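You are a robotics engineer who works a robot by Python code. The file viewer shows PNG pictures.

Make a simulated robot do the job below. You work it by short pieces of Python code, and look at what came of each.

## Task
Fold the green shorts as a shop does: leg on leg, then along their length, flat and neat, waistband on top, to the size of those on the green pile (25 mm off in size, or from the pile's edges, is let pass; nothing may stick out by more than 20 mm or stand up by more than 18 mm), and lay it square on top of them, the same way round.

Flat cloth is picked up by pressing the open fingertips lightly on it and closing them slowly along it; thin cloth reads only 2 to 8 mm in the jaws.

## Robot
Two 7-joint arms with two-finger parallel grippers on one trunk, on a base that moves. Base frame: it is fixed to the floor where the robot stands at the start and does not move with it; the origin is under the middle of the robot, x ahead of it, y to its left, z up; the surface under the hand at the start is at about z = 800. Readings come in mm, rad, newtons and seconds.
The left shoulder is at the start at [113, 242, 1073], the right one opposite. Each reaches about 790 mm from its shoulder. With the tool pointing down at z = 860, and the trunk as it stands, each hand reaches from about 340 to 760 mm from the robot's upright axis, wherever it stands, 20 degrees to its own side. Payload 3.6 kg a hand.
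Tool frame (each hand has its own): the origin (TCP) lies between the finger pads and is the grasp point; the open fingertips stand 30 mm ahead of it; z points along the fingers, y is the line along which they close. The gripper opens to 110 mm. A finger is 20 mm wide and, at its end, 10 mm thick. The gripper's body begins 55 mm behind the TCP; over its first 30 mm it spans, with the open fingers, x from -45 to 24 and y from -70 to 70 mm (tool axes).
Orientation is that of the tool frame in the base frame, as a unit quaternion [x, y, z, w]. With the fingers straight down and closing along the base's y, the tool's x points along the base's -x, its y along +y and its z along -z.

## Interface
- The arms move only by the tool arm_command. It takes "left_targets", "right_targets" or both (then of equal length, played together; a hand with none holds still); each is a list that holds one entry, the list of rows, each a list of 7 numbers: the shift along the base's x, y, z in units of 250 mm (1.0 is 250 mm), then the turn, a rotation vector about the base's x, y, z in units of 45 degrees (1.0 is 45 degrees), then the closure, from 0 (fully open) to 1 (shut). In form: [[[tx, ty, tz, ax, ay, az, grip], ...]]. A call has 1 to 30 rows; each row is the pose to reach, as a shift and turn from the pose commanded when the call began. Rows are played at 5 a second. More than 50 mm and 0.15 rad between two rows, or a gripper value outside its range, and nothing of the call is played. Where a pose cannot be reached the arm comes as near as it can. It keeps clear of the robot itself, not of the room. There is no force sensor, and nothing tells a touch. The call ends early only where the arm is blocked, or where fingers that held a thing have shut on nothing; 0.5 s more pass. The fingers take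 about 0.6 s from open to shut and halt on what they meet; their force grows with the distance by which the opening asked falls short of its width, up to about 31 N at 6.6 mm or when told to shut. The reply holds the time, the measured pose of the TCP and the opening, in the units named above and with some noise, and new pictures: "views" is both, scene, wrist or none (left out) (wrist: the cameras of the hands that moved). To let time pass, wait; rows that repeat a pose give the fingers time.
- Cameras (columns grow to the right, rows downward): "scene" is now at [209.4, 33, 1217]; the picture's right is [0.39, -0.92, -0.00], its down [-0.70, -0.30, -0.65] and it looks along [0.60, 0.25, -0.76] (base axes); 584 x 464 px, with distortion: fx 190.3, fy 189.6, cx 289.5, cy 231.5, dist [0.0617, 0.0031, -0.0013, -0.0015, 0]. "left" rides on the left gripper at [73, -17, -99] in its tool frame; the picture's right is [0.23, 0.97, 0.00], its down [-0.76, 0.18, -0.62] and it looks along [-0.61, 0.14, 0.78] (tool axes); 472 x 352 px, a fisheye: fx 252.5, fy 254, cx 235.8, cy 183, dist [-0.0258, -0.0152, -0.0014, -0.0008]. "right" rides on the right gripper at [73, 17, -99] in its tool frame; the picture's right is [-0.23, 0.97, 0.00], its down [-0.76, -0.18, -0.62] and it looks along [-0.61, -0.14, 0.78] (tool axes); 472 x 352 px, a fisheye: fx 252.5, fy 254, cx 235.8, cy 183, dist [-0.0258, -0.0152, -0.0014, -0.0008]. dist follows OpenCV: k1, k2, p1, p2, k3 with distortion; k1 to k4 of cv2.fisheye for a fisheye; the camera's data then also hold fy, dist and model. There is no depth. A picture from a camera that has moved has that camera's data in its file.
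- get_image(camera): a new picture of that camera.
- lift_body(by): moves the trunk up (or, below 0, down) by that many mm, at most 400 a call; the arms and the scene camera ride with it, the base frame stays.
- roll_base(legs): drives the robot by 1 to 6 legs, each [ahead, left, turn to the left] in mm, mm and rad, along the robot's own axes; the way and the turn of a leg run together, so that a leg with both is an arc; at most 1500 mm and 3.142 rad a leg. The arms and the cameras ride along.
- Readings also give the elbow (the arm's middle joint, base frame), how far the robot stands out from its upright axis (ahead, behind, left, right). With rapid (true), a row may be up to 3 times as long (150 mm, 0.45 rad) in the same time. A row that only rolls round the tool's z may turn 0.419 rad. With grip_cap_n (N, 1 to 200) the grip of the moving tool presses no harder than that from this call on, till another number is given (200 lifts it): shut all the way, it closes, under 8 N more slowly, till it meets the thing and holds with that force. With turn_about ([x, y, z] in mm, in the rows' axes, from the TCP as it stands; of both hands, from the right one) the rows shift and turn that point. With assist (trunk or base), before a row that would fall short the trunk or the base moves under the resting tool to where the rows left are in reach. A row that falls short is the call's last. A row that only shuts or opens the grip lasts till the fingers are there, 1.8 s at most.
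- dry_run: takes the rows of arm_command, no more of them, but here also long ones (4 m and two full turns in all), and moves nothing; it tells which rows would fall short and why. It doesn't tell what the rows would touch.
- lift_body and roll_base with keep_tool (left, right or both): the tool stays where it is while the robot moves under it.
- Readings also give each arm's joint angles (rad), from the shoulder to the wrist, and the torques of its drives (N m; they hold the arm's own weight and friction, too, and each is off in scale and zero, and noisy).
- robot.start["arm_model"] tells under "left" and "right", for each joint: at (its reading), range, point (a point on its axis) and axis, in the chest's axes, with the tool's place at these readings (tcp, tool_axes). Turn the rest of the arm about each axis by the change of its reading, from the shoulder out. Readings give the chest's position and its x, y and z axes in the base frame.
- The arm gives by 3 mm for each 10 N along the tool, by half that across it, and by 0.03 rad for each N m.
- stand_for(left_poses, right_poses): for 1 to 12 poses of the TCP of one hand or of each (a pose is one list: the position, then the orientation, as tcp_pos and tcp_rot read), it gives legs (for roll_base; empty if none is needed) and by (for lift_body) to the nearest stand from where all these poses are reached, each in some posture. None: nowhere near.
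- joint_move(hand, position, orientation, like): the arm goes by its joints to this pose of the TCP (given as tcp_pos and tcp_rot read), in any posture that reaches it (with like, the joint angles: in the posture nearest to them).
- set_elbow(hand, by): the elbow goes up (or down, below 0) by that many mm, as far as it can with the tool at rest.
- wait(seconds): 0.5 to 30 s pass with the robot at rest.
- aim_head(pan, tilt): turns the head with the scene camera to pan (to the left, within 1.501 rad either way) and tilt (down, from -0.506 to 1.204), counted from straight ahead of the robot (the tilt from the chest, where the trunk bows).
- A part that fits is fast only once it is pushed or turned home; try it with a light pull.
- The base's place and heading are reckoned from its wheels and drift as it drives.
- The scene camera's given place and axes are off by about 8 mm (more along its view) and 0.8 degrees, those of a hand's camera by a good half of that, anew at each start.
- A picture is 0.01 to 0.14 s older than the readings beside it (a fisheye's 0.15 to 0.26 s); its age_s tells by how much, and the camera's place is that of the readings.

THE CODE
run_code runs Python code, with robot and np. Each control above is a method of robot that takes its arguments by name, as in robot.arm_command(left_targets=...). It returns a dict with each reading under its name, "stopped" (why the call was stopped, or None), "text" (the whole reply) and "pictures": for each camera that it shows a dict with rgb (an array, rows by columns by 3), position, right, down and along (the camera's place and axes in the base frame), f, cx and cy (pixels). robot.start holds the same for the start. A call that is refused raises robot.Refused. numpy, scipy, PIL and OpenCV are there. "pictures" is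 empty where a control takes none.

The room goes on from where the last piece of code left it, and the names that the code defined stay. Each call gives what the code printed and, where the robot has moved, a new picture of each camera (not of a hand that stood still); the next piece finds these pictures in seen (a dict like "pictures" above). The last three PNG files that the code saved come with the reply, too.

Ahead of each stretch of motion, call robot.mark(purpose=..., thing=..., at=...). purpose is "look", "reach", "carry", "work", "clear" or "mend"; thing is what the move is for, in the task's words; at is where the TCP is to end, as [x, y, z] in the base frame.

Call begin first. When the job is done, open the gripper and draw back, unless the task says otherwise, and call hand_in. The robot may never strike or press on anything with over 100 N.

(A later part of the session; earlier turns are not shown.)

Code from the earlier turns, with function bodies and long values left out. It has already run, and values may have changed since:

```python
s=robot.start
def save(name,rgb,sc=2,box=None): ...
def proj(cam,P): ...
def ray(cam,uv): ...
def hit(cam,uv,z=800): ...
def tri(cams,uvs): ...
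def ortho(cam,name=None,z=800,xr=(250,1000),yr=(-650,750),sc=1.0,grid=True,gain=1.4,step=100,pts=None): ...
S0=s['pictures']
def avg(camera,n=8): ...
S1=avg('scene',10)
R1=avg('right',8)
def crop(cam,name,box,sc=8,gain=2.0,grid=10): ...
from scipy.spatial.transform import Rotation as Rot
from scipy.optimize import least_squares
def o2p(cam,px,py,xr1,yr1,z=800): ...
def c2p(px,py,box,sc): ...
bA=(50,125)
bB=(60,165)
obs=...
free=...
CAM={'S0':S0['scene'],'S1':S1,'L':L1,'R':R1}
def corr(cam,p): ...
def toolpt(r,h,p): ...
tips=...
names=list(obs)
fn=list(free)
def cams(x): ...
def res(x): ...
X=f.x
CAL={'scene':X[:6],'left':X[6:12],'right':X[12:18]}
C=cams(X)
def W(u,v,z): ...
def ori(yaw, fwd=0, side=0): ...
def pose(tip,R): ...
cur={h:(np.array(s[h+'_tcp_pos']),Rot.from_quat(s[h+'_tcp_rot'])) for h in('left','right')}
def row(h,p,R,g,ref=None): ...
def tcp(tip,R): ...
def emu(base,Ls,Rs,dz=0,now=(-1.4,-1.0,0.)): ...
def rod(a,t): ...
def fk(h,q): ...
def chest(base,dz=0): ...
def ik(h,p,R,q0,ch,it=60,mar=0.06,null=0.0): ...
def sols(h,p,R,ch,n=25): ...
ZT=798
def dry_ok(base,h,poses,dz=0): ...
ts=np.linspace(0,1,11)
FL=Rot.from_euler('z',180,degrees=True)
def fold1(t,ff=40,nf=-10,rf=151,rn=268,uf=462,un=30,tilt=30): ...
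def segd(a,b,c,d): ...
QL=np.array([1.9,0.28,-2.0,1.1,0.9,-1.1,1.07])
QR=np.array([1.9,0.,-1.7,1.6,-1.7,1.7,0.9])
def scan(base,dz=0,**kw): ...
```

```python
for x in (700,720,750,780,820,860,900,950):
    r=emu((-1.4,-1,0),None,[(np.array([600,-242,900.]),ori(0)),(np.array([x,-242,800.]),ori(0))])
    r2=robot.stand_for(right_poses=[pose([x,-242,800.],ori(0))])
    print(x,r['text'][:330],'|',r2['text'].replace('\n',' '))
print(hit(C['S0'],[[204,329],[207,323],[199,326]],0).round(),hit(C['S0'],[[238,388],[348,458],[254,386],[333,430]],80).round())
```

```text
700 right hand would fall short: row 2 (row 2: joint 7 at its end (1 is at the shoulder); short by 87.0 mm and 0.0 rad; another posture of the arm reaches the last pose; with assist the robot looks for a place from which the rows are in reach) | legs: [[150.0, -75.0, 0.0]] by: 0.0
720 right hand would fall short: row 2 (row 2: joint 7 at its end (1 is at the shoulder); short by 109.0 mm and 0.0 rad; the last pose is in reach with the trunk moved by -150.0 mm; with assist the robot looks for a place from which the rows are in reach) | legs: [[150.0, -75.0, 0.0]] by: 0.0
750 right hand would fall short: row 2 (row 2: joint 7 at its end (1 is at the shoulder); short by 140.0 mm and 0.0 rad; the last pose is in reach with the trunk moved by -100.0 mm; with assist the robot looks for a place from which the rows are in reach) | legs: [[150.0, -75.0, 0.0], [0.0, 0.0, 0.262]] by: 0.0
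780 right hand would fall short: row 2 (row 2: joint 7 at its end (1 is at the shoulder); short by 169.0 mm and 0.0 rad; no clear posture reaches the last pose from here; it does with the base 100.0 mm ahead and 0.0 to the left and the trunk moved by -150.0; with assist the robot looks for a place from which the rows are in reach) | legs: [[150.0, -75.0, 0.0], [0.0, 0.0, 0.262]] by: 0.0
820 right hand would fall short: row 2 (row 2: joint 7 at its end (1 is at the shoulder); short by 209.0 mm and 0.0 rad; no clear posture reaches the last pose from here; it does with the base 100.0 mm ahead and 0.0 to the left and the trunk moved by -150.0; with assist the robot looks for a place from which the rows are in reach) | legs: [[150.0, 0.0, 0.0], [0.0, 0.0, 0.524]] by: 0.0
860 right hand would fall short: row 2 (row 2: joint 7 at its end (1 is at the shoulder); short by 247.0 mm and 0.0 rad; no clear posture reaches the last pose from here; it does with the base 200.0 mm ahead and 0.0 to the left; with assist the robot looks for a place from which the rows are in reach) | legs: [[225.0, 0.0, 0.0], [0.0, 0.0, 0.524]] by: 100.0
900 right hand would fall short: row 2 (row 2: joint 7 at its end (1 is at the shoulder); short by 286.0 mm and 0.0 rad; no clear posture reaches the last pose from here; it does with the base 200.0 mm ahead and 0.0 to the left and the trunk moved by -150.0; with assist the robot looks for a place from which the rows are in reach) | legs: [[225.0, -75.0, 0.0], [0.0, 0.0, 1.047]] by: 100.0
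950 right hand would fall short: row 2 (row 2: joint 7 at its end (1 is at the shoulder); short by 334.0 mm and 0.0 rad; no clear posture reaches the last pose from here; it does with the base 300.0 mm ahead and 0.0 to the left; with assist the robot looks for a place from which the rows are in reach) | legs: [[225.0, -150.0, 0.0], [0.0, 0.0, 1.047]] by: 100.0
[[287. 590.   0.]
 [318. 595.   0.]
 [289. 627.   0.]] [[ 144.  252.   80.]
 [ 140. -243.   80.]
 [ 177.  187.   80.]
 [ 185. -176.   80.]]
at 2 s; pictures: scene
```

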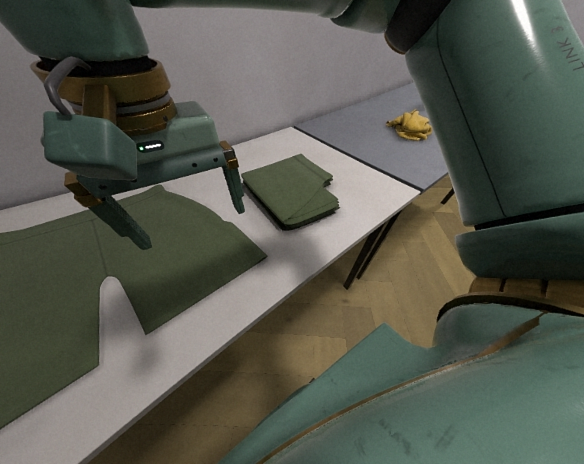

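```python
def arc(t,r): 
    ph=np.pi*t;k=1-0.08*np.sin(2*ph)**2-0.05*np.sin(ph)**2
    return r*k*np.cos(ph),r*k*np.sin(ph)+8*t
def fold1b(tf,tn,ff=38,nf=0,rf=151,rn=268,uf=460,un=30,tilt=30):
    vf,hf=arc(tf,rf);vn,hn=arc(tn,rn);D=np.hypot(uf-un,rn-rf)
    un2=max(un,uf-np.sqrt(D*D-(vf-vn)**2-(hf-hn)**2))
    sd=lambda t:tilt*np.clip((t-0.5)/0.4,0,1)
    return [(W(uf,vf,ZT+hf),ori(6.8,ff,sd(tf))*FL),(W(un2,vn,ZT+hn),ori(6.8,nf,sd(tn))*FL)]
def track(seq,base,qs,verbose=True):
    ch=chest(base);qs=[np.array(q) for q in qs];bad=0;rows=[]
    for st in seq:
        o=[];PP=[]
        for i,h in enumerate(('left','right')):
            p,R=st[i];q,ep,er,P=ik(h,tcp(p,R),R,qs[i],ch,40,mar=0.03,null=0.1);qs[i]=q
            w=Rot.from_euler('z',-base[2],degrees=True).apply(p-np.r_[base[:2],0])
            o.append('%s %s e%.0f/%.2f ez%.0f'%(w[:2].round().astype(int),np.array2string(q,precision=1),ep,er,P[3][2]));PP.append((P,p));bad=max(bad,ep+er*200)
        (Pl,pl),(Pr,pr)=PP
        cl=min(segd(a,b,c,d) for a,b in((Pl[1],Pl[3]),(Pl[3],Pl[5]),(Pl[5],pl)) for c,d in((Pr[3],Pr[5]),(Pr[5],pr)))
        if verbose:print(o[0],'|',o[1],int(cl))
    return qs,bad
QL=np.array([1.9,0.28,-2.0,1.1,0.9,-1.1,-2.07])
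A=(65,345,-8);B=(125,125,-17)
s1=[fold1b(0.36*a,0.5*a) for a in np.linspace(0,1,5)];s2=[fold1b(0.36+0.64*a,0.5+0.5*a**1.3) for a in np.linspace(0,1,7)]
qs,_=track(s1,A,[QL,QR]);print();qs,_=track(s2,B,qs);print()
s3=[[(W(215,-25,z),ori(6.8-90)),(W(215,-268,z),ori(6.8-90))] for z in(900,798,950,1090)]
qs,_=track(s3,B,qs);print()
def lay(y,z,side,ff=25,nf=0): return [(np.array([765,y+4,z]),ori(2,ff,-side)*FL),(np.array([522,y-4,z]),ori(2,nf,-side)*FL)]
s4=[lay(-510,1065,20),lay(-455,1060,30),lay(-380,985,35),lay(-300,905,40),lay(-235,846,42),lay(-180,900,42)]
for Cc in[(150,-100,-20),(160,-150,-15),(160,-150,-25),(160,-200,-10)]:
    print(Cc);track(s4,Cc,qs)
```

```text
[782 148] [ 1.6  0.2 -1.5  0.9  1.1 -1.3 -1.6] e0/0.00 ez1005 | [337 151] [ 1.9 -0.3 -1.8  1.6 -1.9  1.5  1.2] e0/0.00 ez1099 119
[785 138] [ 1.6  0.2 -1.3  1.   1.1 -1.5 -1.6] e0/0.00 ez1011 | [345 120] [ 2.2 -0.2 -1.7  1.7 -1.7  1.6  1.1] e0/0.00 ez1170 146
[791 115] [ 1.7  0.1 -1.2  0.9  1.1 -1.6 -1.7] e0/0.00 ez1025 | [362  56] [ 2.3  0.1 -1.6  1.9 -1.6  1.7  1. ] e0/0.00 ez1215 190
[798  88] [ 1.7 -0.  -1.2  0.7  1.1 -1.6 -1.7] e0/0.00 ez1045 | [384 -16] [ 2.4  0.3 -1.6  1.9 -1.6  1.9  0.8] e0/0.00 ez1237 211
[806  58] [ 1.8 -0.2 -1.1  0.3  1.1 -1.4 -1.9] e0/0.00 ez1079 | [ 413 -106] [ 2.4  0.6 -1.6  2.  -1.7  2.1  0.5] e0/0.00 ez1232 226

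[665 377] [ 1.4  0.9 -0.9  1.7  1.4 -1.9 -1.5] e0/0.00 ez1011 | [303 153] [ 2.5 -0.3 -1.4  1.5 -1.5  1.9  0.8] e0/0.00 ez1261 201
[683 337] [ 1.6  0.8 -1.1  1.7  1.5 -2.  -1.4] e0/0.00 ez1031 | [312 115] [ 2.5 -0.1 -1.4  1.7 -1.5  1.8  0.8] e0/0.00 ez1256 228
[702 293] [ 1.7  0.7 -1.2  1.5  1.5 -2.  -1.4] e0/0.00 ez1045 | [332  67] [ 2.3  0.1 -1.4  1.9 -1.5  1.7  0.9] e0/0.00 ez1229 268
[718 256] [ 1.7  0.5 -1.3  1.4  1.4 -2.1 -1.3] e0/0.00 ez1046 | [353  19] [ 2.2  0.4 -1.5  2.1 -1.6  1.6  0.8] e0/0.00 ez1184 290
[732 225] [ 1.7  0.3 -1.4  1.1  1.4 -2.1 -1.4] e0/0.00 ez1035 | [374 -29] [ 2.   0.6 -1.5  2.2 -1.6  1.5  0.7] e0/0.00 ez1126 290
[744 197] [ 1.6  0.1 -1.4  0.8  1.2 -2.  -1.5] e0/0.00 ez1015 | [394 -74] [ 1.8  0.8 -1.5  2.2 -1.7  1.4  0.5] e0/0.00 ez1065 288
[750 185] [ 1.6 -0.1 -1.3  0.6  1.  -1.9 -1.6] e0/0.00 ez994 | [404 -96] [ 1.6  0.9 -1.6  2.1 -1.8  1.3  0.4] e0/0.00 ez1021 296

[475 201] [ 1.9  0.8 -1.5  2.   2.4 -2.1  0.7] e0/0.00 ez1086 | [573 -21] [ 2.1  0.2 -1.8  1.3 -1.8  1.7 -1.4] e0/0.00 ez1148 242
[475 201] [ 1.6  0.8 -1.5  2.   2.  -1.9  0.6] e0/0.00 ez1027 | [573 -21] [ 1.9  0.2 -1.9  1.3 -1.9  1.6 -1.3] e0/0.00 ez1089 242
[475 201] [ 2.1  0.8 -1.6  2.   2.5 -2.1  0.7] e0/0.00 ez1132 | [573 -21] [ 2.2  0.2 -1.8  1.3 -1.8  1.8 -1.5] e0/0.00 ez1177 242
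[475 201] [ 2.8  0.7 -2.1  1.8  2.8 -1.9  0.3] e23/0.10 ez1277 | [573 -21] [ 2.4  0.  -1.8  0.9 -1.7  2.2 -1.9] e0/0.00 ez1245 242

(150, -100, -20)
[ 717 -171] [ 2.2 -0.4 -1.8  0.5  2.1 -1.4 -1.3] e44/0.10 ez1178 | [ 491 -262] [ 2.7  0.7 -2.   1.9 -2.   2.3 -0.2] e0/0.00 ez1250 154
[ 698 -119] [ 2.1 -0.2 -1.4  0.8  1.7 -1.5 -1.2] e0/0.00 ez1151 | [ 472 -210] [ 2.7  0.5 -2.   1.9 -2.   2.2  0. ] e0/0.00 ez1281 145
[672 -49] [ 1.8  0.2 -1.3  1.5  1.5 -1.5 -0.9] e0/0.00 ez1081 | [ 447 -140] [ 2.6  0.2 -2.   2.  -2.   2.1  0.4] e0/0.00 ez1268 150
[645  26] [ 1.6  0.5 -1.3  1.8  1.2 -1.4 -0.9] e0/0.00 ez1006 | [419 -64] [ 2.4 -0.1 -2.   1.9 -1.9  2.   0.7] e0/0.00 ez1227 150
[623  87] [ 1.3  0.7 -1.2  1.9  1.1 -1.2 -1. ] e0/0.00 ez963 | [397  -3] [ 2.2 -0.4 -2.1  1.7 -2.   2.   0.8] e0/0.00 ez1172 148
[604 139] [ 1.4  0.9 -1.1  2.1  1.3 -1.3 -1.1] e0/0.00 ez994 | [378  48] [ 2.  -0.4 -1.7  1.6 -2.7  2.8  0.2] e8/0.02 ez1127 150
(160, -150, -15)
[ 677 -187] [ 2.3 -0.4 -1.8  0.6  2.2 -1.5 -1.3] e35/0.08 ez1186 | [ 444 -258] [ 2.7  0.8 -1.9  2.  -2.   2.3 -0. ] e0/0.00 ez1251 155
[ 662 -134] [ 2.1 -0.1 -1.4  1.   1.8 -1.5 -1.1] e0/0.00 ez1155 | [ 430 -205] [ 2.7  0.5 -1.9  2.  -2.   2.3  0.2] e0/0.00 ez1287 147
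[643 -62] [ 1.8  0.2 -1.3  1.6  1.5 -1.5 -0.9] e0/0.00 ez1083 | [ 410 -132] [ 2.6  0.2 -1.9  2.1 -1.9  2.1  0.6] e0/0.00 ez1271 150
[622  16] [ 1.6  0.5 -1.3  1.9  1.3 -1.3 -1. ] e0/0.00 ez1006 | [390 -55] [ 2.4 -0.2 -2.   1.9 -1.9  2.1  0.8] e0/0.00 ez1225 150
[605  78] [ 1.3  0.7 -1.2  2.   1.1 -1.2 -1.1] e0/0.00 ez964 | [373   8] [ 2.1 -0.4 -2.   1.7 -2.1  2.3  0.8] e0/0.00 ez1143 146
[591 131] [ 1.4  0.9 -1.1  2.1  1.3 -1.2 -1.2] e0/0.00 ez996 | [358  61] [ 2.  -0.4 -1.7  1.6 -2.6  2.8  0.4] e21/0.04 ez1124 152
(160, -150, -25)
[699 -67] [ 2.1 -0.2 -1.3  0.7  1.8 -1.8 -1.1] e0/0.00 ez1157 | [ 482 -177] [ 2.6  0.5 -1.9  1.8 -1.9  2.2 -0.1] e0/0.00 ez1267 146
[676 -17] [ 2.   0.2 -1.2  1.3  1.7 -1.8 -0.9] e0/0.00 ez1126 | [ 459 -127] [ 2.7  0.3 -1.9  1.9 -1.9  2.2  0.1] e0/0.00 ez1295 150
[644  51] [ 1.8  0.5 -1.2  1.8  1.5 -1.6 -0.8] e0/0.00 ez1062 | [427 -59] [ 2.6  0.  -1.9  1.9 -1.9  2.1  0.5] e0/0.00 ez1272 150
[610 123] [ 1.5  0.8 -1.2  2.1  1.3 -1.4 -0.9] e0/0.00 ez999 | [393  13] [ 2.4 -0.3 -1.9  1.7 -1.9  2.1  0.7] e0/0.00 ez1219 150
[583 182] [ 1.2  1.  -1.1  2.2  1.1 -1.1 -1. ] e0/0.00 ez976 | [366  72] [ 1.9 -0.4 -1.8  1.6 -2.8  2.8  0.3] e27/0.06 ez1076 158
[559 232] [ 1.3  1.2 -1.   2.3  1.3 -1.1 -1.1] e0/0.00 ez1018 | [342 122] [ 2.  -0.4 -1.6  1.6 -2.8  2.8  0.2] e65/0.13 ez1113 180
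(160, -200, -10)
[ 649 -196] [ 2.3 -0.4 -1.6  0.7  2.1 -1.5 -1.3] e17/0.03 ez1185 | [ 411 -246] [ 2.7  0.8 -1.9  2.1 -2.   2.4  0.1] e0/0.00 ez1255 141
[ 639 -142] [ 2.1 -0.1 -1.4  1.1  1.8 -1.6 -1.1] e0/0.00 ez1151 | [ 401 -192] [ 2.7  0.5 -1.9  2.1 -1.9  2.3  0.3] e0/0.00 ez1292 147
[626 -68] [ 1.8  0.2 -1.3  1.6  1.5 -1.5 -1. ] e0/0.00 ez1077 | [ 388 -118] [ 2.5  0.2 -1.9  2.1 -1.8  2.2  0.7] e0/0.00 ez1271 149
[612  11] [ 1.5  0.5 -1.3  1.9  1.3 -1.3 -1.1] e0/0.00 ez1001 | [375 -40] [ 2.4 -0.2 -2.   1.8 -1.8  2.1  0.9] e0/0.00 ez1220 147
[601  75] [ 1.3  0.7 -1.2  2.   1.2 -1.1 -1.2] e0/0.00 ez962 | [363  24] [ 1.9 -0.4 -1.8  1.6 -2.5  2.6  0.6] e0/0.00 ez1095 139
[592 129] [ 1.4  0.9 -1.1  2.1  1.4 -1.2 -1.3] e0/0.00 ez994 | [354  79] [ 2.  -0.4 -1.7  1.5 -2.6  2.8  0.4] e34/0.07 ez1119 153
at 2 s; pictures: none, as the robot has not moved
```

```python
Rl=ori(6.8,38)*FL; hov=W(460,172,890)
Rb=Rot.from_euler('z',-A[2],degrees=True)
pl=Rb.apply(tcp(hov,Rl)-np.r_[A[:2],0])+np.array([-1.4,-1,0]);Rlr=Rb*Rl
q,ep,er,P=ik('left',pl,Rlr,[1.95,0.3,-1.9,0.9,1.4,-1.1,-1.6],chest((-1.4,-1,0)),60);print(pl,q,ep,er,P[3]);qL1=q
c,Rc=chest((-1.4,-1,0));q0=np.array(s['left_joint angles'])
for a in np.linspace(0,1,9):
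    x,Rx,P,_=fk('left',q0+a*(q-q0));print((Rc@x+c).round(),(Rc@Rx)[:,2].round(2),(Rc@P[3]+c).round())
```

```text
[757.817 162.321 913.64 ] [ 1.975  0.298 -1.886  1.096  1.548 -1.286 -1.559] 0.007899344263090798 1.5561540637637847e-05 [ 417.892  306.826 1107.432]
[ 431.  336. 1081.] [-0.  0. -1.] [ 169.  457. 1295.]
[ 444.  435. 1067.] [ 0.18 -0.13 -0.98] [ 126.  511. 1233.]
[ 456.  497. 1009.] [ 0.28 -0.24 -0.93] [ 115.  544. 1155.]
[488. 504. 928.] [ 0.31 -0.33 -0.89] [ 141.  554. 1078.]
[539. 459. 856.] [ 0.28 -0.39 -0.88] [ 196.  539. 1021.]
[598. 380. 814.] [ 0.24 -0.37 -0.9 ] [268. 503. 996.]
[654. 293. 808.] [ 0.25 -0.26 -0.93] [ 339.  448. 1006.]
[707. 220. 839.] [ 0.37 -0.06 -0.93] [ 393.  381. 1047.]
[758. 162. 914.] [ 0.6   0.16 -0.79] [ 418.  307. 1107.]
at 2 s; pictures: none, as the robot has not moved
```

```python
Rlr=Rb*ori(6.8,33)*FL;pl=np.array([700,190,1040.])
q,ep,er,P=ik('left',pl,Rlr,[2.4,0.4,-2.0,1.1,1.9,-1.5,-1.5],chest((-1.4,-1,0)),60);print(q,ep,er,P[3])
for a in np.linspace(0,1,9):
    x,Rx,P,_=fk('left',q0+a*(q-q0));print((Rc@x+c).round(),(Rc@Rx)[:,2].round(2),(Rc@P[3]+c).round())
def brief(r):
    print('stopped:',r['stopped'],'t',r['clock'],'base',r['robot x, y, heading'],'chest',r['chest position'])
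    for h in('left','right'): print(h,r[h+'_tcp_pos'],r[h+'_tcp_rot'],'w',r[h+'_gripper_width'],'q',r[h+'_joint angles'],'tau',r[h+'_joint torques'])
def sync(r,hs=('left','right')):
    for h in hs: cur[h]=(np.array(r[h+'_tcp_pos']),Rot.from_quat(r[h+'_tcp_rot']))
robot.mark(purpose='reach',thing='waist corner of the green shorts',at=pl.tolist())
try:
    r=robot.joint_move(hand='left',position=pl.tolist(),orientation=Rlr.as_quat().tolist(),like=q.tolist());brief(r);sync(r);last=r
except robot.Refused as e: print('refused',e)
```

```text
[ 2.329  0.436 -1.98   1.327  1.953 -1.474 -1.569] 0.007744601158267186 1.70605215274959e-05 [ 377.748  349.088 1202.771]
[ 431.  336. 1081.] [-0.  0. -1.] [ 169.  457. 1295.]
[ 433.  424. 1076.] [ 0.16 -0.15 -0.98] [ 118.  508. 1238.]
[ 441.  473. 1034.] [ 0.27 -0.29 -0.92] [ 104.  542. 1163.]
[474. 471. 977.] [ 0.31 -0.41 -0.86] [ 130.  554. 1093.]
[526. 423. 934.] [ 0.28 -0.49 -0.82] [ 187.  545. 1047.]
[581. 348. 919.] [ 0.23 -0.49 -0.84] [ 260.  516. 1037.]
[627. 272. 931.] [ 0.23 -0.38 -0.9 ] [ 326.  471. 1067.]
[666. 216. 968.] [ 0.33 -0.15 -0.93] [ 369.  414. 1127.]
[ 700.  190. 1040.] [ 0.53  0.14 -0.84] [ 378.  349. 1203.]
stopped: None t 6.5 base [-1.4, -1.0, -0.0] chest [94.2, -0.0, 1079.5]
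left [699.9, 189.8, 1039.9] [0.951, 0.124, 0.28, -0.036] w 110.0 q [2.292, 0.449, -1.916, 1.328, 1.929, -1.524, -1.553] tau [21.97, 0.02, 5.7, -3.3, -0.49, -0.21, -0.12]
right [415.0, -29.5, 1059.8] [0.003, 1.0, 0.004, -0.002] w 110.0 q [2.37, 0.335, -1.58, 1.852, -1.662, 1.93, -2.241] tau [11.71, -0.2, 4.84, -3.2, 0.18, -0.12, 0.05]
at 6 s; pictures: scene, left
```

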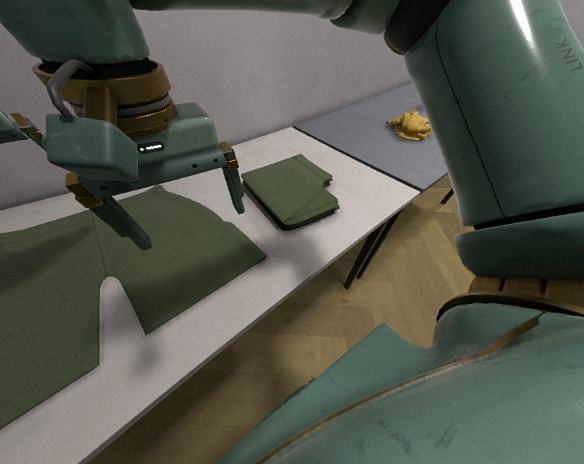

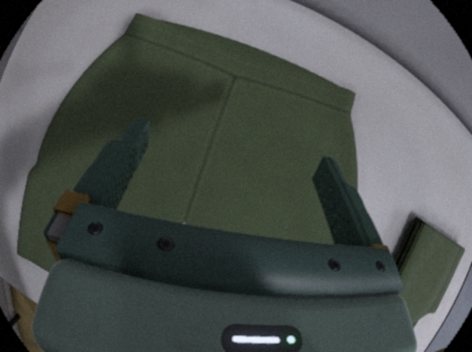

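```python
L2=avg('left',10)
crop(L2,'a.png',(0,0,472,290),3,gain=1.8,grid=20)
crop(L2,'b.png',(380,200,472,335),8,gain=2)
print({k:v for k,v in L2.items() if k not in('rgb','f32')})
ortho(corr(L2,CAL['left']),'c.png',z=799,xr=(340,1000),yr=(-560,540),sc=1.3,step=50,gain=1.6)
```

```text
{'position': array([ 702.6,  208.4, 1163.5]), 'right': array([ 0.433, -0.893,  0.124]), 'down': array([-0.9  , -0.421,  0.113]), 'along': array([-0.049, -0.16 , -0.986]), 'f': 252.5, 'cx': 235.8, 'cy': 183.0, 'fy': 254.0, 'dist': array([-0.026, -0.015, -0.001, -0.001]), 'model': 'fisheye', 'age_s': 0.18}
at 6 s; pictures: a.png, b.png, c.png
```

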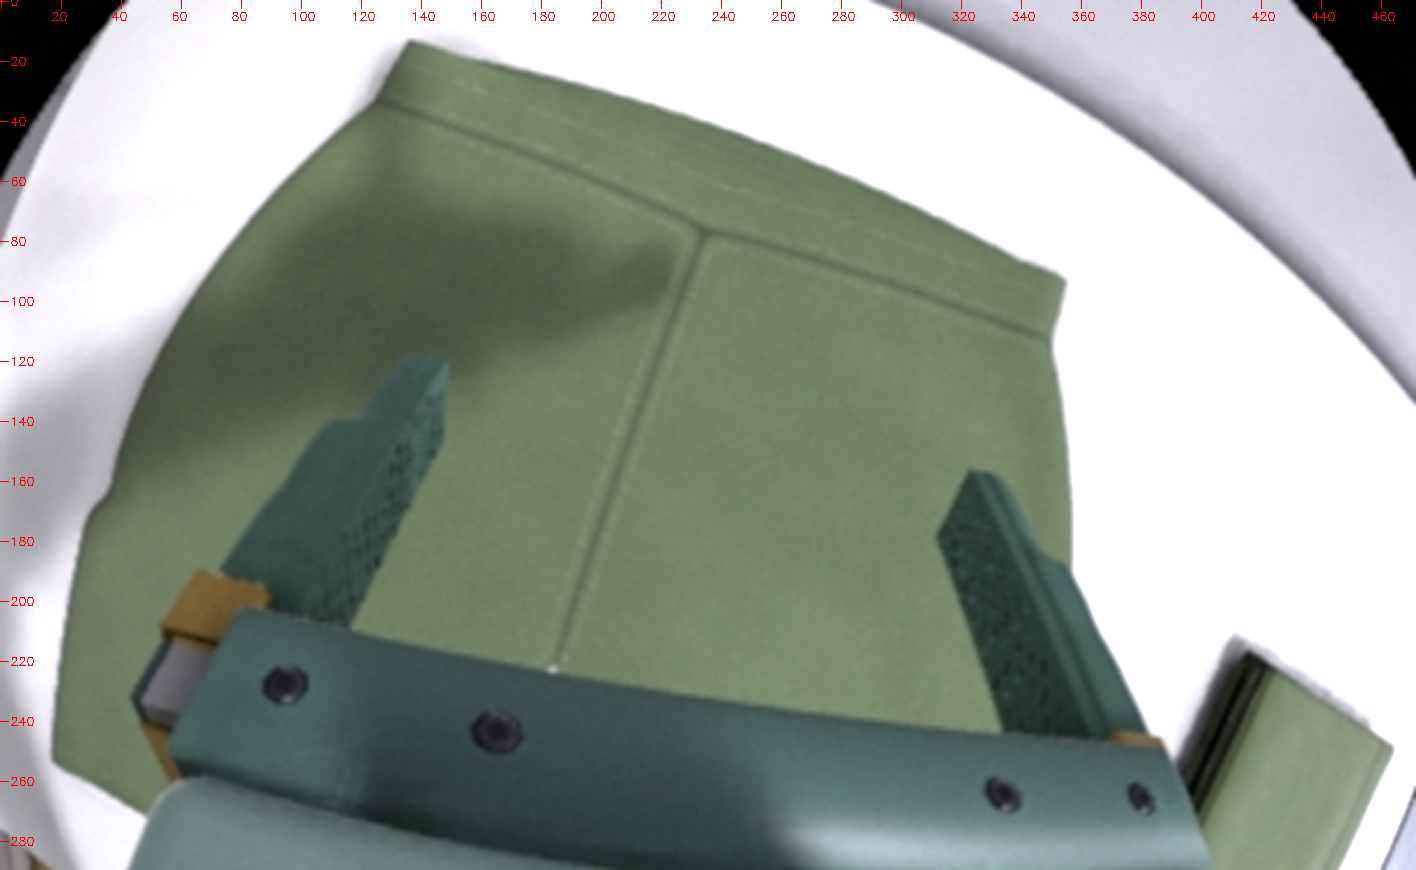

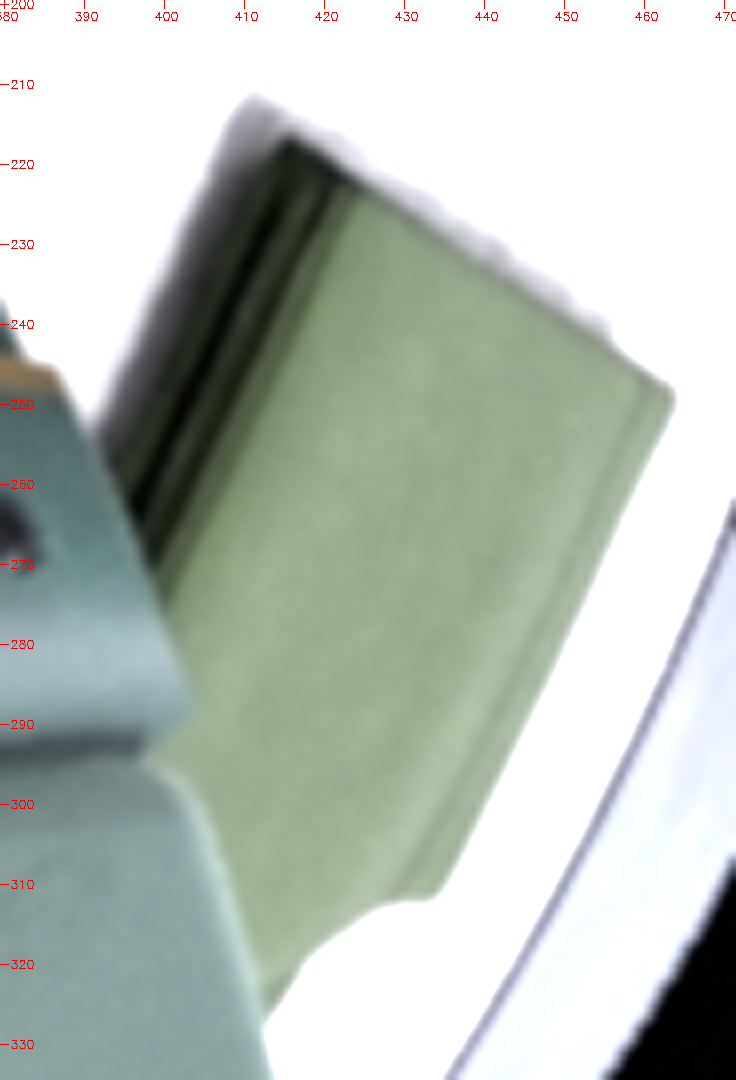

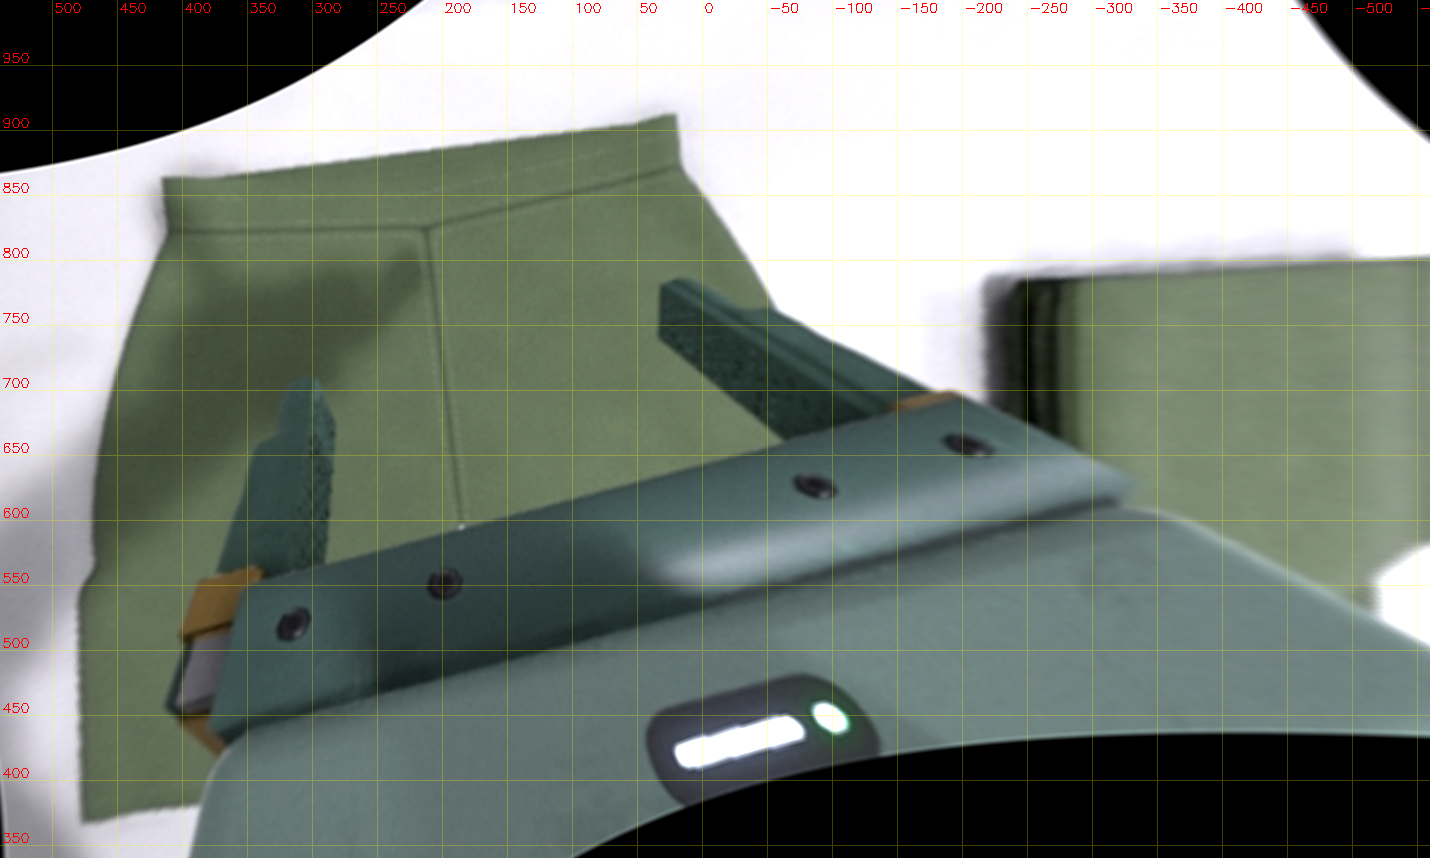

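```python
for sy in(55,-55):
    for sx in(10,-10): print(sy,sx,(proj(L2,toolpt(last,'left',[sx,sy,30])[None])[0]+0.5)*3,(proj(R1,toolpt(s,'right',[sx,sy,30])[None])[0]+0.5)*3)
crop(R1,'a.png',(0,0,472,290),3,gain=2.2,grid=20)
b0=(0,0);bS=(380,200)
obs['hLo']['L2']=c2p(52,762,b0,3);obs['nL']['L2']=c2p(110,493,b0,3);obs['cr']['L2']=c2p(554,665,b0,3);obs['wc']['L2']=c2p(704,233,b0,3)
free['pF']['L2']=c2p(677,397,bS,8);free['pW']['L2']=c2p(437,898,bS,8);free['pC']['L2']=c2p(362,193,bS,8)
free['wL']={'S0':c2p(850,122,bA,4),'L2':c2p(410,40,b0,3)};free['wR']={'S1':c2p(609,119,bB,6),'L2':c2p(1067,280,b0,3)}
CAM['L2']=L2
def solve(extra_tips=()):
    global names,fn,X,C,CAL
    names=list(obs);fn=list(free);keys=list(CAM)
    ki={'S':0,'L':6,'R':12};j=19+2*len(names);je=j+3*len(fn)
    def cams(x):
        o={}
        for i,k in enumerate(keys):
            c=corr(CAM[k],x[ki[k[0]]:ki[k[0]]+6]); o[k]=corr(c,x[je+6*i:je+6*i+6])
        return o
    def res(x):
        C=cams(x);o=[]
        for i,n in enumerate(names):
            P=np.array([[x[19+2*i],x[20+2*i],x[18]+(0 if n=='tb' else 4)]])
            for k,uv in obs[n].items(): o+=list((proj(C[k],P)[0]-uv)/0.6)
        for i,n in enumerate(fn):
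            for k,uv in free[n].items(): o+=list((proj(C[k],x[j+3*i:j+3*i+3][None])[0]-uv)/0.7)
        for k,P,uv in tips: o+=list((proj(C[k],P[None])[0]-uv)/3.0)
        for k,P,uv in extra_tips: o+=list((proj(corr(CAM[k],x[ki[k[0]]:ki[k[0]]+6]),P[None])[0]-uv)/1.5)
        o+=list(x[:3]/np.array([5,5,8]))+list(x[3:6]/0.01)+list(x[6:9]/4)+list(x[9:12]/0.007)+list(x[12:15]/4)+list(x[15:18]/0.007)+[(x[18]-800)/10]
        for i,k in enumerate(keys):
            sg=(0.5,0.001) if k[0]=='S' else (2,0.004)
            o+=list(x[je+6*i:je+6*i+3]/sg[0])+list(x[je+6*i+3:je+6*i+6]/sg[1])
        return np.array(o)
    f0=lambda d,z:hit(CAM[list(d)[0]],[list(d.values())[0]],z)[0]
    x0=np.r_[np.zeros(18),800,np.concatenate([f0(obs[n],800)[:2] for n in names]),np.concatenate([f0(free[n],825) for n in fn]),np.zeros(6*len(keys))]
    f=least_squares(res,x0,x_scale='jac');X=f.x;sd=np.sqrt(np.diag(np.linalg.inv(f.jac.T@f.jac)))
    print(X[:6],X[6:12],X[12:18],'table',X[18],sd[18],'max res',np.abs(f.fun).max(),'cost',f.cost*2,len(f.fun)-len(X))
    for i,n in enumerate(names):print(n,X[19+2*i:21+2*i].round(1))
    for i,n in enumerate(fn):print(n,X[j+3*i:j+3*i+3].round(1),sd[j+3*i:j+3*i+3].round(1))
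    CAL={'scene':X[:6],'left':X[6:12],'right':X[12:18]};C=cams(X)
solve()
```

```text
55 10 [976.845 452.242] [980.234 343.363]
55 -10 [940.935 526.93 ] [984.73  432.642]
-55 10 [441.987 341.693] [440.088 455.829]
-55 -10 [437.548 430.014] [476.602 531.079]
[  4.044  -1.802 -13.611  -0.011   0.009   0.007] [-1.19   0.879 -2.859  0.003  0.001 -0.002] [-1.286  0.353 -4.32  -0.001  0.002 -0.006] table 802.657509830458 2.668517539656332 max res 1.8000003495719927 cost 44.05644598250059 69
hLo [379.1 485.4]
hLi [412.4 207.7]
hRi [420.4 140.5]
hRo [ 454.5 -138.3]
nR [637.3 -84.8]
nL [570.1 475.5]
cr [602.8 197.1]
wc [825.  222.9]
tb [251.7 641.3]
pB [ 500.9 -407.6  844.7] [5.4 8.6 8. ]
pW [ 603.7 -474.1  845.1] [3.6 5.1 4.1]
pN [ 506.6 -235.9  851.6] [4.8 4.6 6.7]
pF [ 787.4 -467.5  845.7] [4.7 4.7 3.8]
pC [ 772.4 -206.6  849.2] [3.6 2.8 3.3]
wL [860.4 414.8 820.2] [4.5 4.3 5.8]
wR [909.2  35.4 809.3] [4.2 2.5 3.9]
at 6 s; pictures: a.png
```

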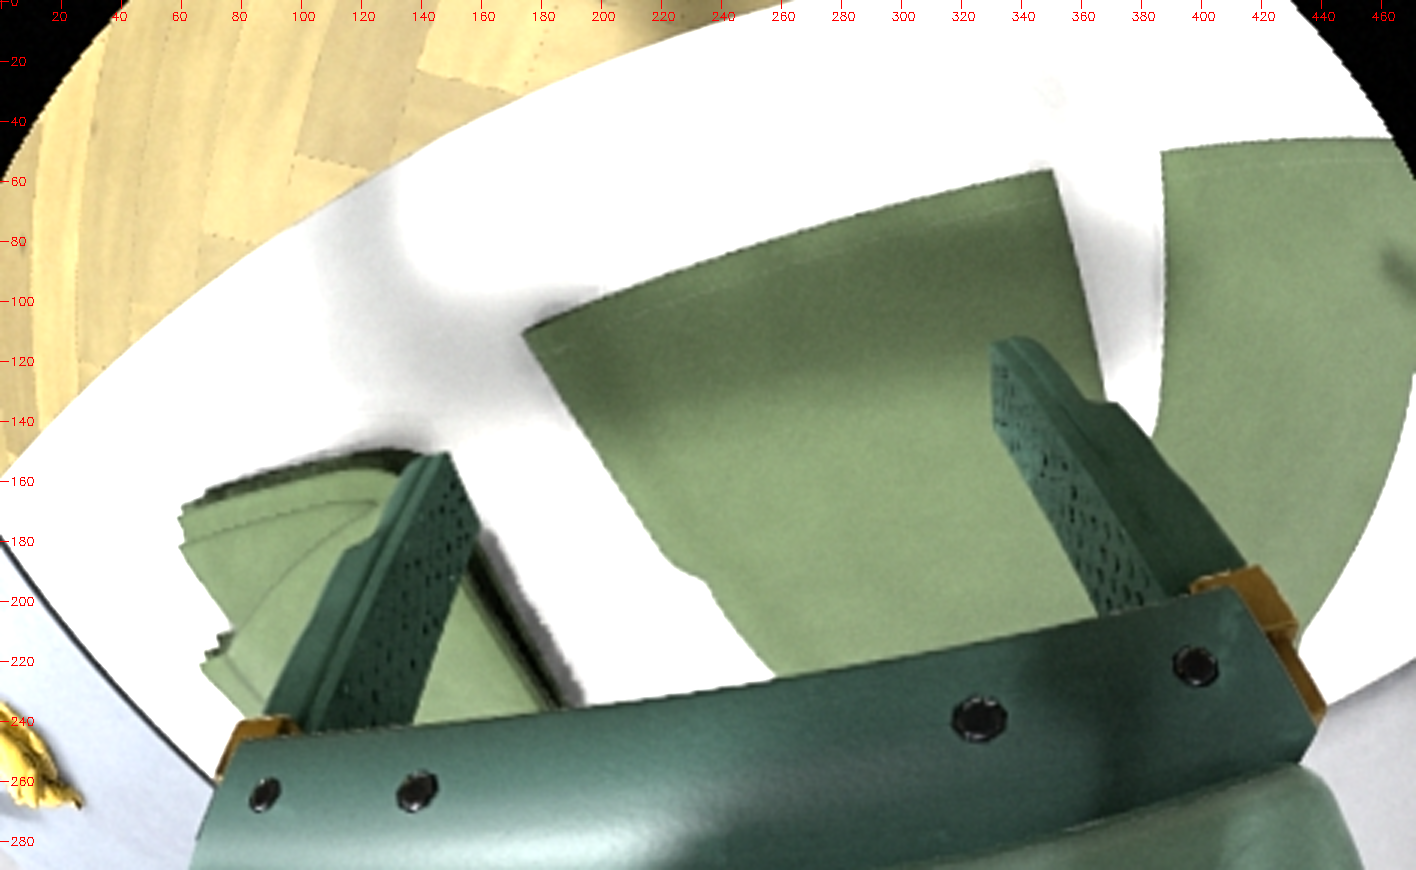

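```python
ET=[('L2',toolpt(last,'left',[0,55,30]),c2p(954,504,b0,3)),('L2',toolpt(last,'left',[0,-55,30]),c2p(445,393,b0,3)),
    ('R',toolpt(s,'right',[0,55,30]),c2p(992,385,b0,3)),('R',toolpt(s,'right',[0,-55,30]),c2p(465,489,b0,3))]
solve(ET)
ortho(C['L2'],'a.png',z=X[18]+4,xr=(340,960),yr=(-180,540),sc=2,step=50,gain=1.6)
ortho(C['S1'],'b.png',z=847,xr=(430,860),yr=(-560,-130),sc=2.5,step=50,gain=1.8)
```

```text
[  4.14   -1.629 -12.745  -0.011   0.009   0.006] [-0.4   -1.086 -2.335  0.003  0.002 -0.004] [-1.979  1.191 -1.187 -0.     0.002 -0.007] table 800.6419806986797 2.1442072599452113 max res 1.8210344892516066 cost 49.533931307804515 77
hLo [379.3 486.3]
hLi [413.1 208.1]
hRi [421.2 140.7]
hRo [ 455.8 -138.9]
nR [638.9 -85. ]
nL [570.9 476.7]
cr [604.2 197.5]
wc [827.  223.6]
tb [251.6 642.1]
pB [ 503.3 -410.1  841.5] [5.3 8.5 7.8]
pW [ 606.1 -476.   842.5] [3.3 4.8 3.7]
pN [ 508.4 -236.9  849.3] [4.7 4.5 6.6]
pF [ 790.5 -469.3  843.5] [4.3 4.4 3.4]
pC [ 775.  -207.2  847.1] [3.2 2.6 2.8]
wL [862.3 416.3 818.1] [4.2 4.3 5.5]
wR [911.8  35.7 807.1] [3.9 2.4 3.5]
at 6 s; pictures: a.png, b.png
```

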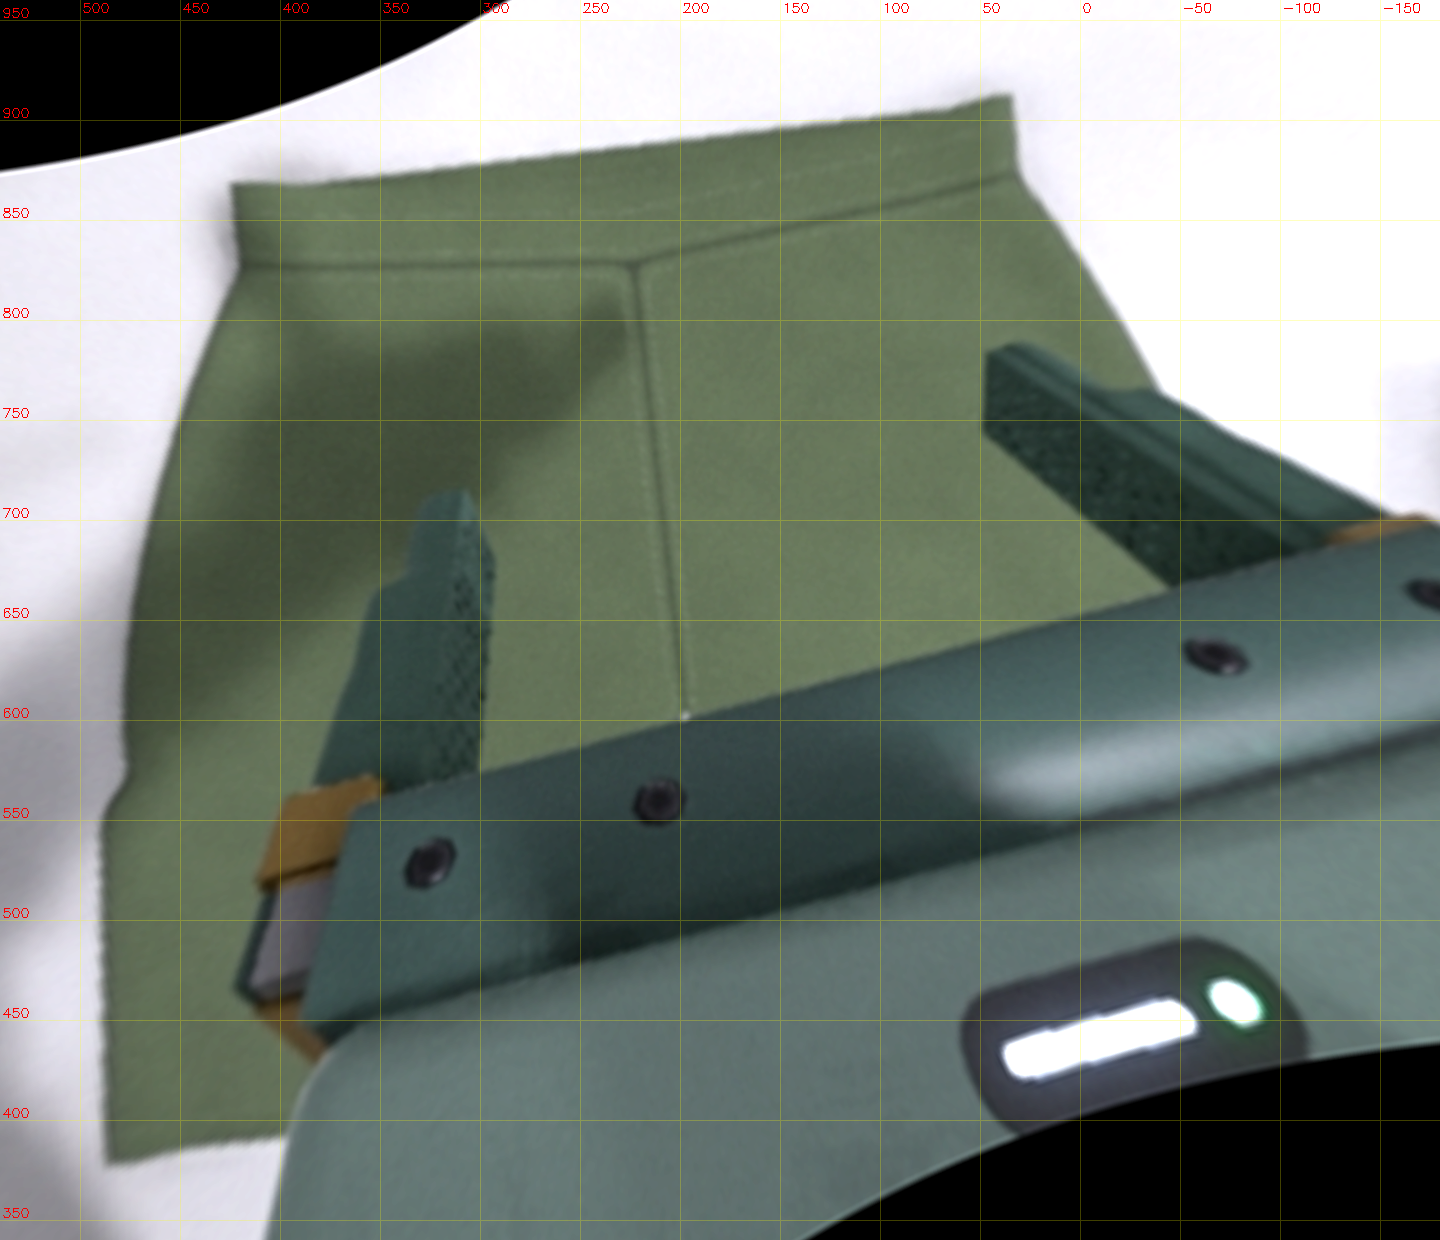

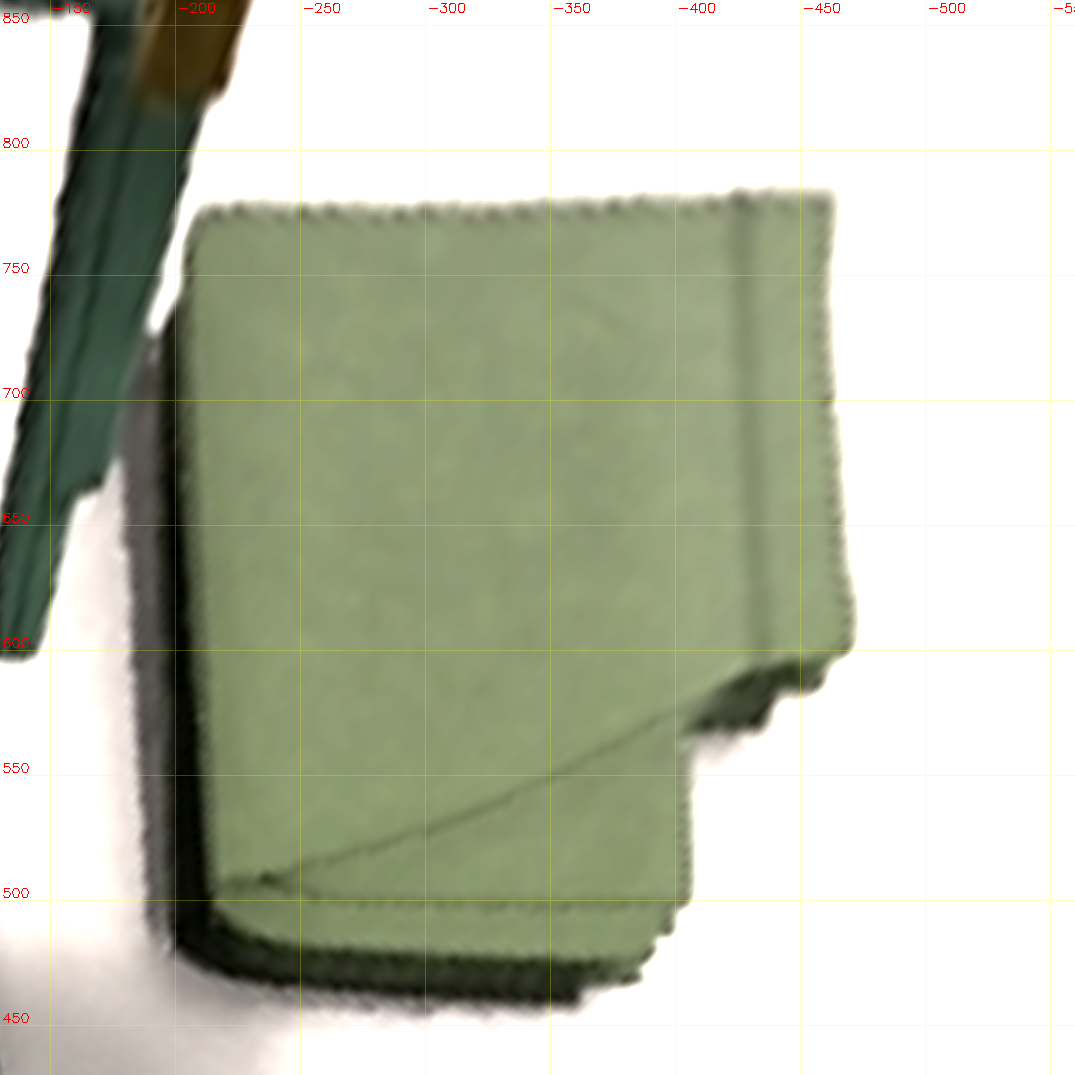

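```python
O=np.array([417.1,174.4]);TH=np.radians(6.85);U=np.array([np.cos(TH),np.sin(TH)]);V=np.array([-U[1],U[0]]);ZT=801
KW=dict(ff=38,nf=0,rf=140,rn=256,uf=452,un=28)
def test1(A,tf=0.36,**kw):
    k=dict(KW);k.update(kw)
    Rl=ori(6.85,k['ff'])*FL;Rr=ori(6.85,k['nf'])*FL
    Ls=[(W(440,150,960),Rl),(W(450,165,900),Rl),(W(k['uf'],163,860),Rl),(W(k['uf'],163,801),Rl)]
    Rs=[(W(50,180,990),ori(-60+A[2])),(W(40,240,930),ori(-120+A[2])),(W(k['un'],279,860),Rr),(W(k['un'],279,801),Rr)]
    for a in np.linspace(0,1,7):
        l,r_=fold1b(tf*a,0.5*a,**k);Ls.append(l);Rs.append(r_)
    return emu(A,Ls,Rs)['text']
for A_ in[(65,345,-8),(55,360,-10),(60,360,-5),(70,330,-3),(50,380,-12)]:
    print(A_,test1(A_)[:600])
```

```text
(65, 345, -8) every row is in reach
(55, 360, -10) every row is in reach
(60, 360, -5) left hand would fall short: row 10, 11 (row 10: the arm is stretched; short by 11.0 mm and 0.0 rad; the last pose is in reach with the trunk moved by -100.0 mm; with assist the robot looks for a place from which the rows are in reach)
(70, 330, -3) left hand would fall short: row 11 (row 11: joint 2 at its end (1 is at the shoulder); short by 6.0 mm and 0.0 rad; the last pose is in reach with the trunk moved by -50.0 mm; with assist the robot looks for a place from which the rows are in reach)
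(50, 380, -12) left hand would fall short: row 11 (row 11: the arm is stretched; short by 8.0 mm and 0.0 rad; the last pose is in reach with the trunk moved by -50.0 mm; with assist the robot looks for a place from which the rows are in reach)
at 6 s; pictures: scene
```

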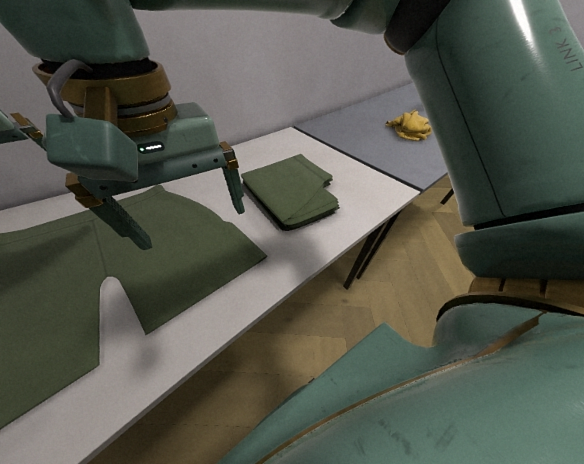

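```python
for A_ in[(65,335,-8),(65,325,-8),(65,335,-10),(65,345,-11),(55,335,-8),(65,355,-8),(65,315,-6)]:
    print(A_,test1(A_)[:170])
def test2(A,B,tf=0.36,**kw):
    k=dict(KW);k.update(kw)
    Rl=ori(6.85,k['ff'])*FL;Rr=ori(6.85,k['nf'])*FL
    Ls=[(W(440,150,960),Rl),(W(450,165,900),Rl),(W(k['uf'],163,801),Rl)]
    Rs=[(W(50,180,990),ori(-60+A[2])),(W(40,240,930),ori(-120+A[2])),(W(k['un'],279,801),Rr)]
    for a in(0.4,0.7,1):
        l,r_=fold1b(tf*a,0.5*a,**k);Ls.append(l);Rs.append(r_)
    def toA(b,pr):
        Rd=Rot.from_euler('z',A[2]-b[2],degrees=True);return (Rd.apply(pr[0]-np.r_[b[:2],0])+np.r_[A[:2],0],Rd*pr[1])
    for a in(0.5,1):
        b=np.array(A)+a*(np.array(B)-np.array(A));Ls.append(toA(b,l));Rs.append(toA(b,r_))
    for a in np.linspace(0,1,7)[1:]:
        l,r_=fold1b(tf+(1-tf)*a,0.5+0.5*a**1.3,**k);Ls.append(toA(B,l));Rs.append(toA(B,r_))
    Ls.append(toA(B,(l[0]-50*l[1].apply([0,0,1]),l[1])));Rs.append(toA(B,(r_[0]-50*r_[1].apply([0,0,1]),r_[1])))
    return emu(A,Ls,Rs)['text']
for B_ in[(125,125,-17),(120,140,-17),(115,110,-15),(110,130,-20),(125,100,-12),(120,150,-20)]:
    print(B_,test2((65,340,-8),B_)[:400])
```

```text
(65, 335, -8) every row is in reach
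(65, 325, -8) every row is in reach
(65, 335, -10) every row is in reach
(65, 345, -11) every row is in reach
(55, 335, -8) every row is in reach
(65, 355, -8) every row is in reach
(65, 315, -6) every row is in reach
(125, 125, -17) every row is in reach
(120, 140, -17) every row is in reach
(115, 110, -15) every row is in reach
(110, 130, -20) every row is in reach
(125, 100, -12) every row is in reach
(120, 150, -20) every row is in reach
at 6 s; pictures: scene
```

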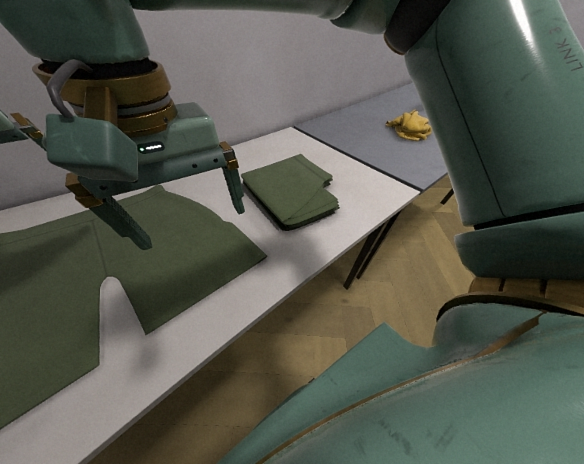

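```python
def leg(r,goal):
    x,y,h=r['robot x, y, heading'];th=np.radians(goal[2])-h
    d=Rot.from_euler('z',-h-th/2).apply([goal[0]-x,goal[1]-y,0])[:2]/np.sinc(th/2/np.pi)
    return [[float(d[0]),float(d[1]),float(th)]]
A=(62,325,-8)
robot.mark(purpose='reach',thing='left side of the green shorts',at=[470,240,1060])
r=robot.roll_base(legs=leg(last,A));brief(r)
r=robot.aim_head(pan=0.0,tilt=0.85);sync(r);last=r
SA=avg('scene',6)
ortho(corr(SA,CAL['scene']),'a.png',z=804,xr=(240,1000),yr=(-500,700),sc=1.2,pts=[W(0,314.5,0),W(0,-314.5,0),W(0,34,0),W(0,-34,0),W(188.6,0,0),[251.6,642.1],[455.8,-138.9]])
```

```text
stopped: None t 9.0 base [57.0, 324.7, -0.139] chest [152.7, 316.4, 1079.4]
left [777.7, 426.0, 1039.9] [0.957, 0.061, 0.282, -0.018] w 110.0 q [2.292, 0.45, -1.915, 1.328, 1.929, -1.525, -1.553] tau [21.76, -0.43, 5.67, -3.66, -0.5, -0.05, -0.08]
right [466.7, 244.9, 1059.6] [0.069, 0.998, 0.004, -0.002] w 110.0 q [2.368, 0.335, -1.58, 1.852, -1.662, 1.93, -2.241] tau [11.91, -0.27, 5.23, -3.43, 0.13, -0.09, 0.03]
at 10 s; pictures: scene, right, left, a.png
```

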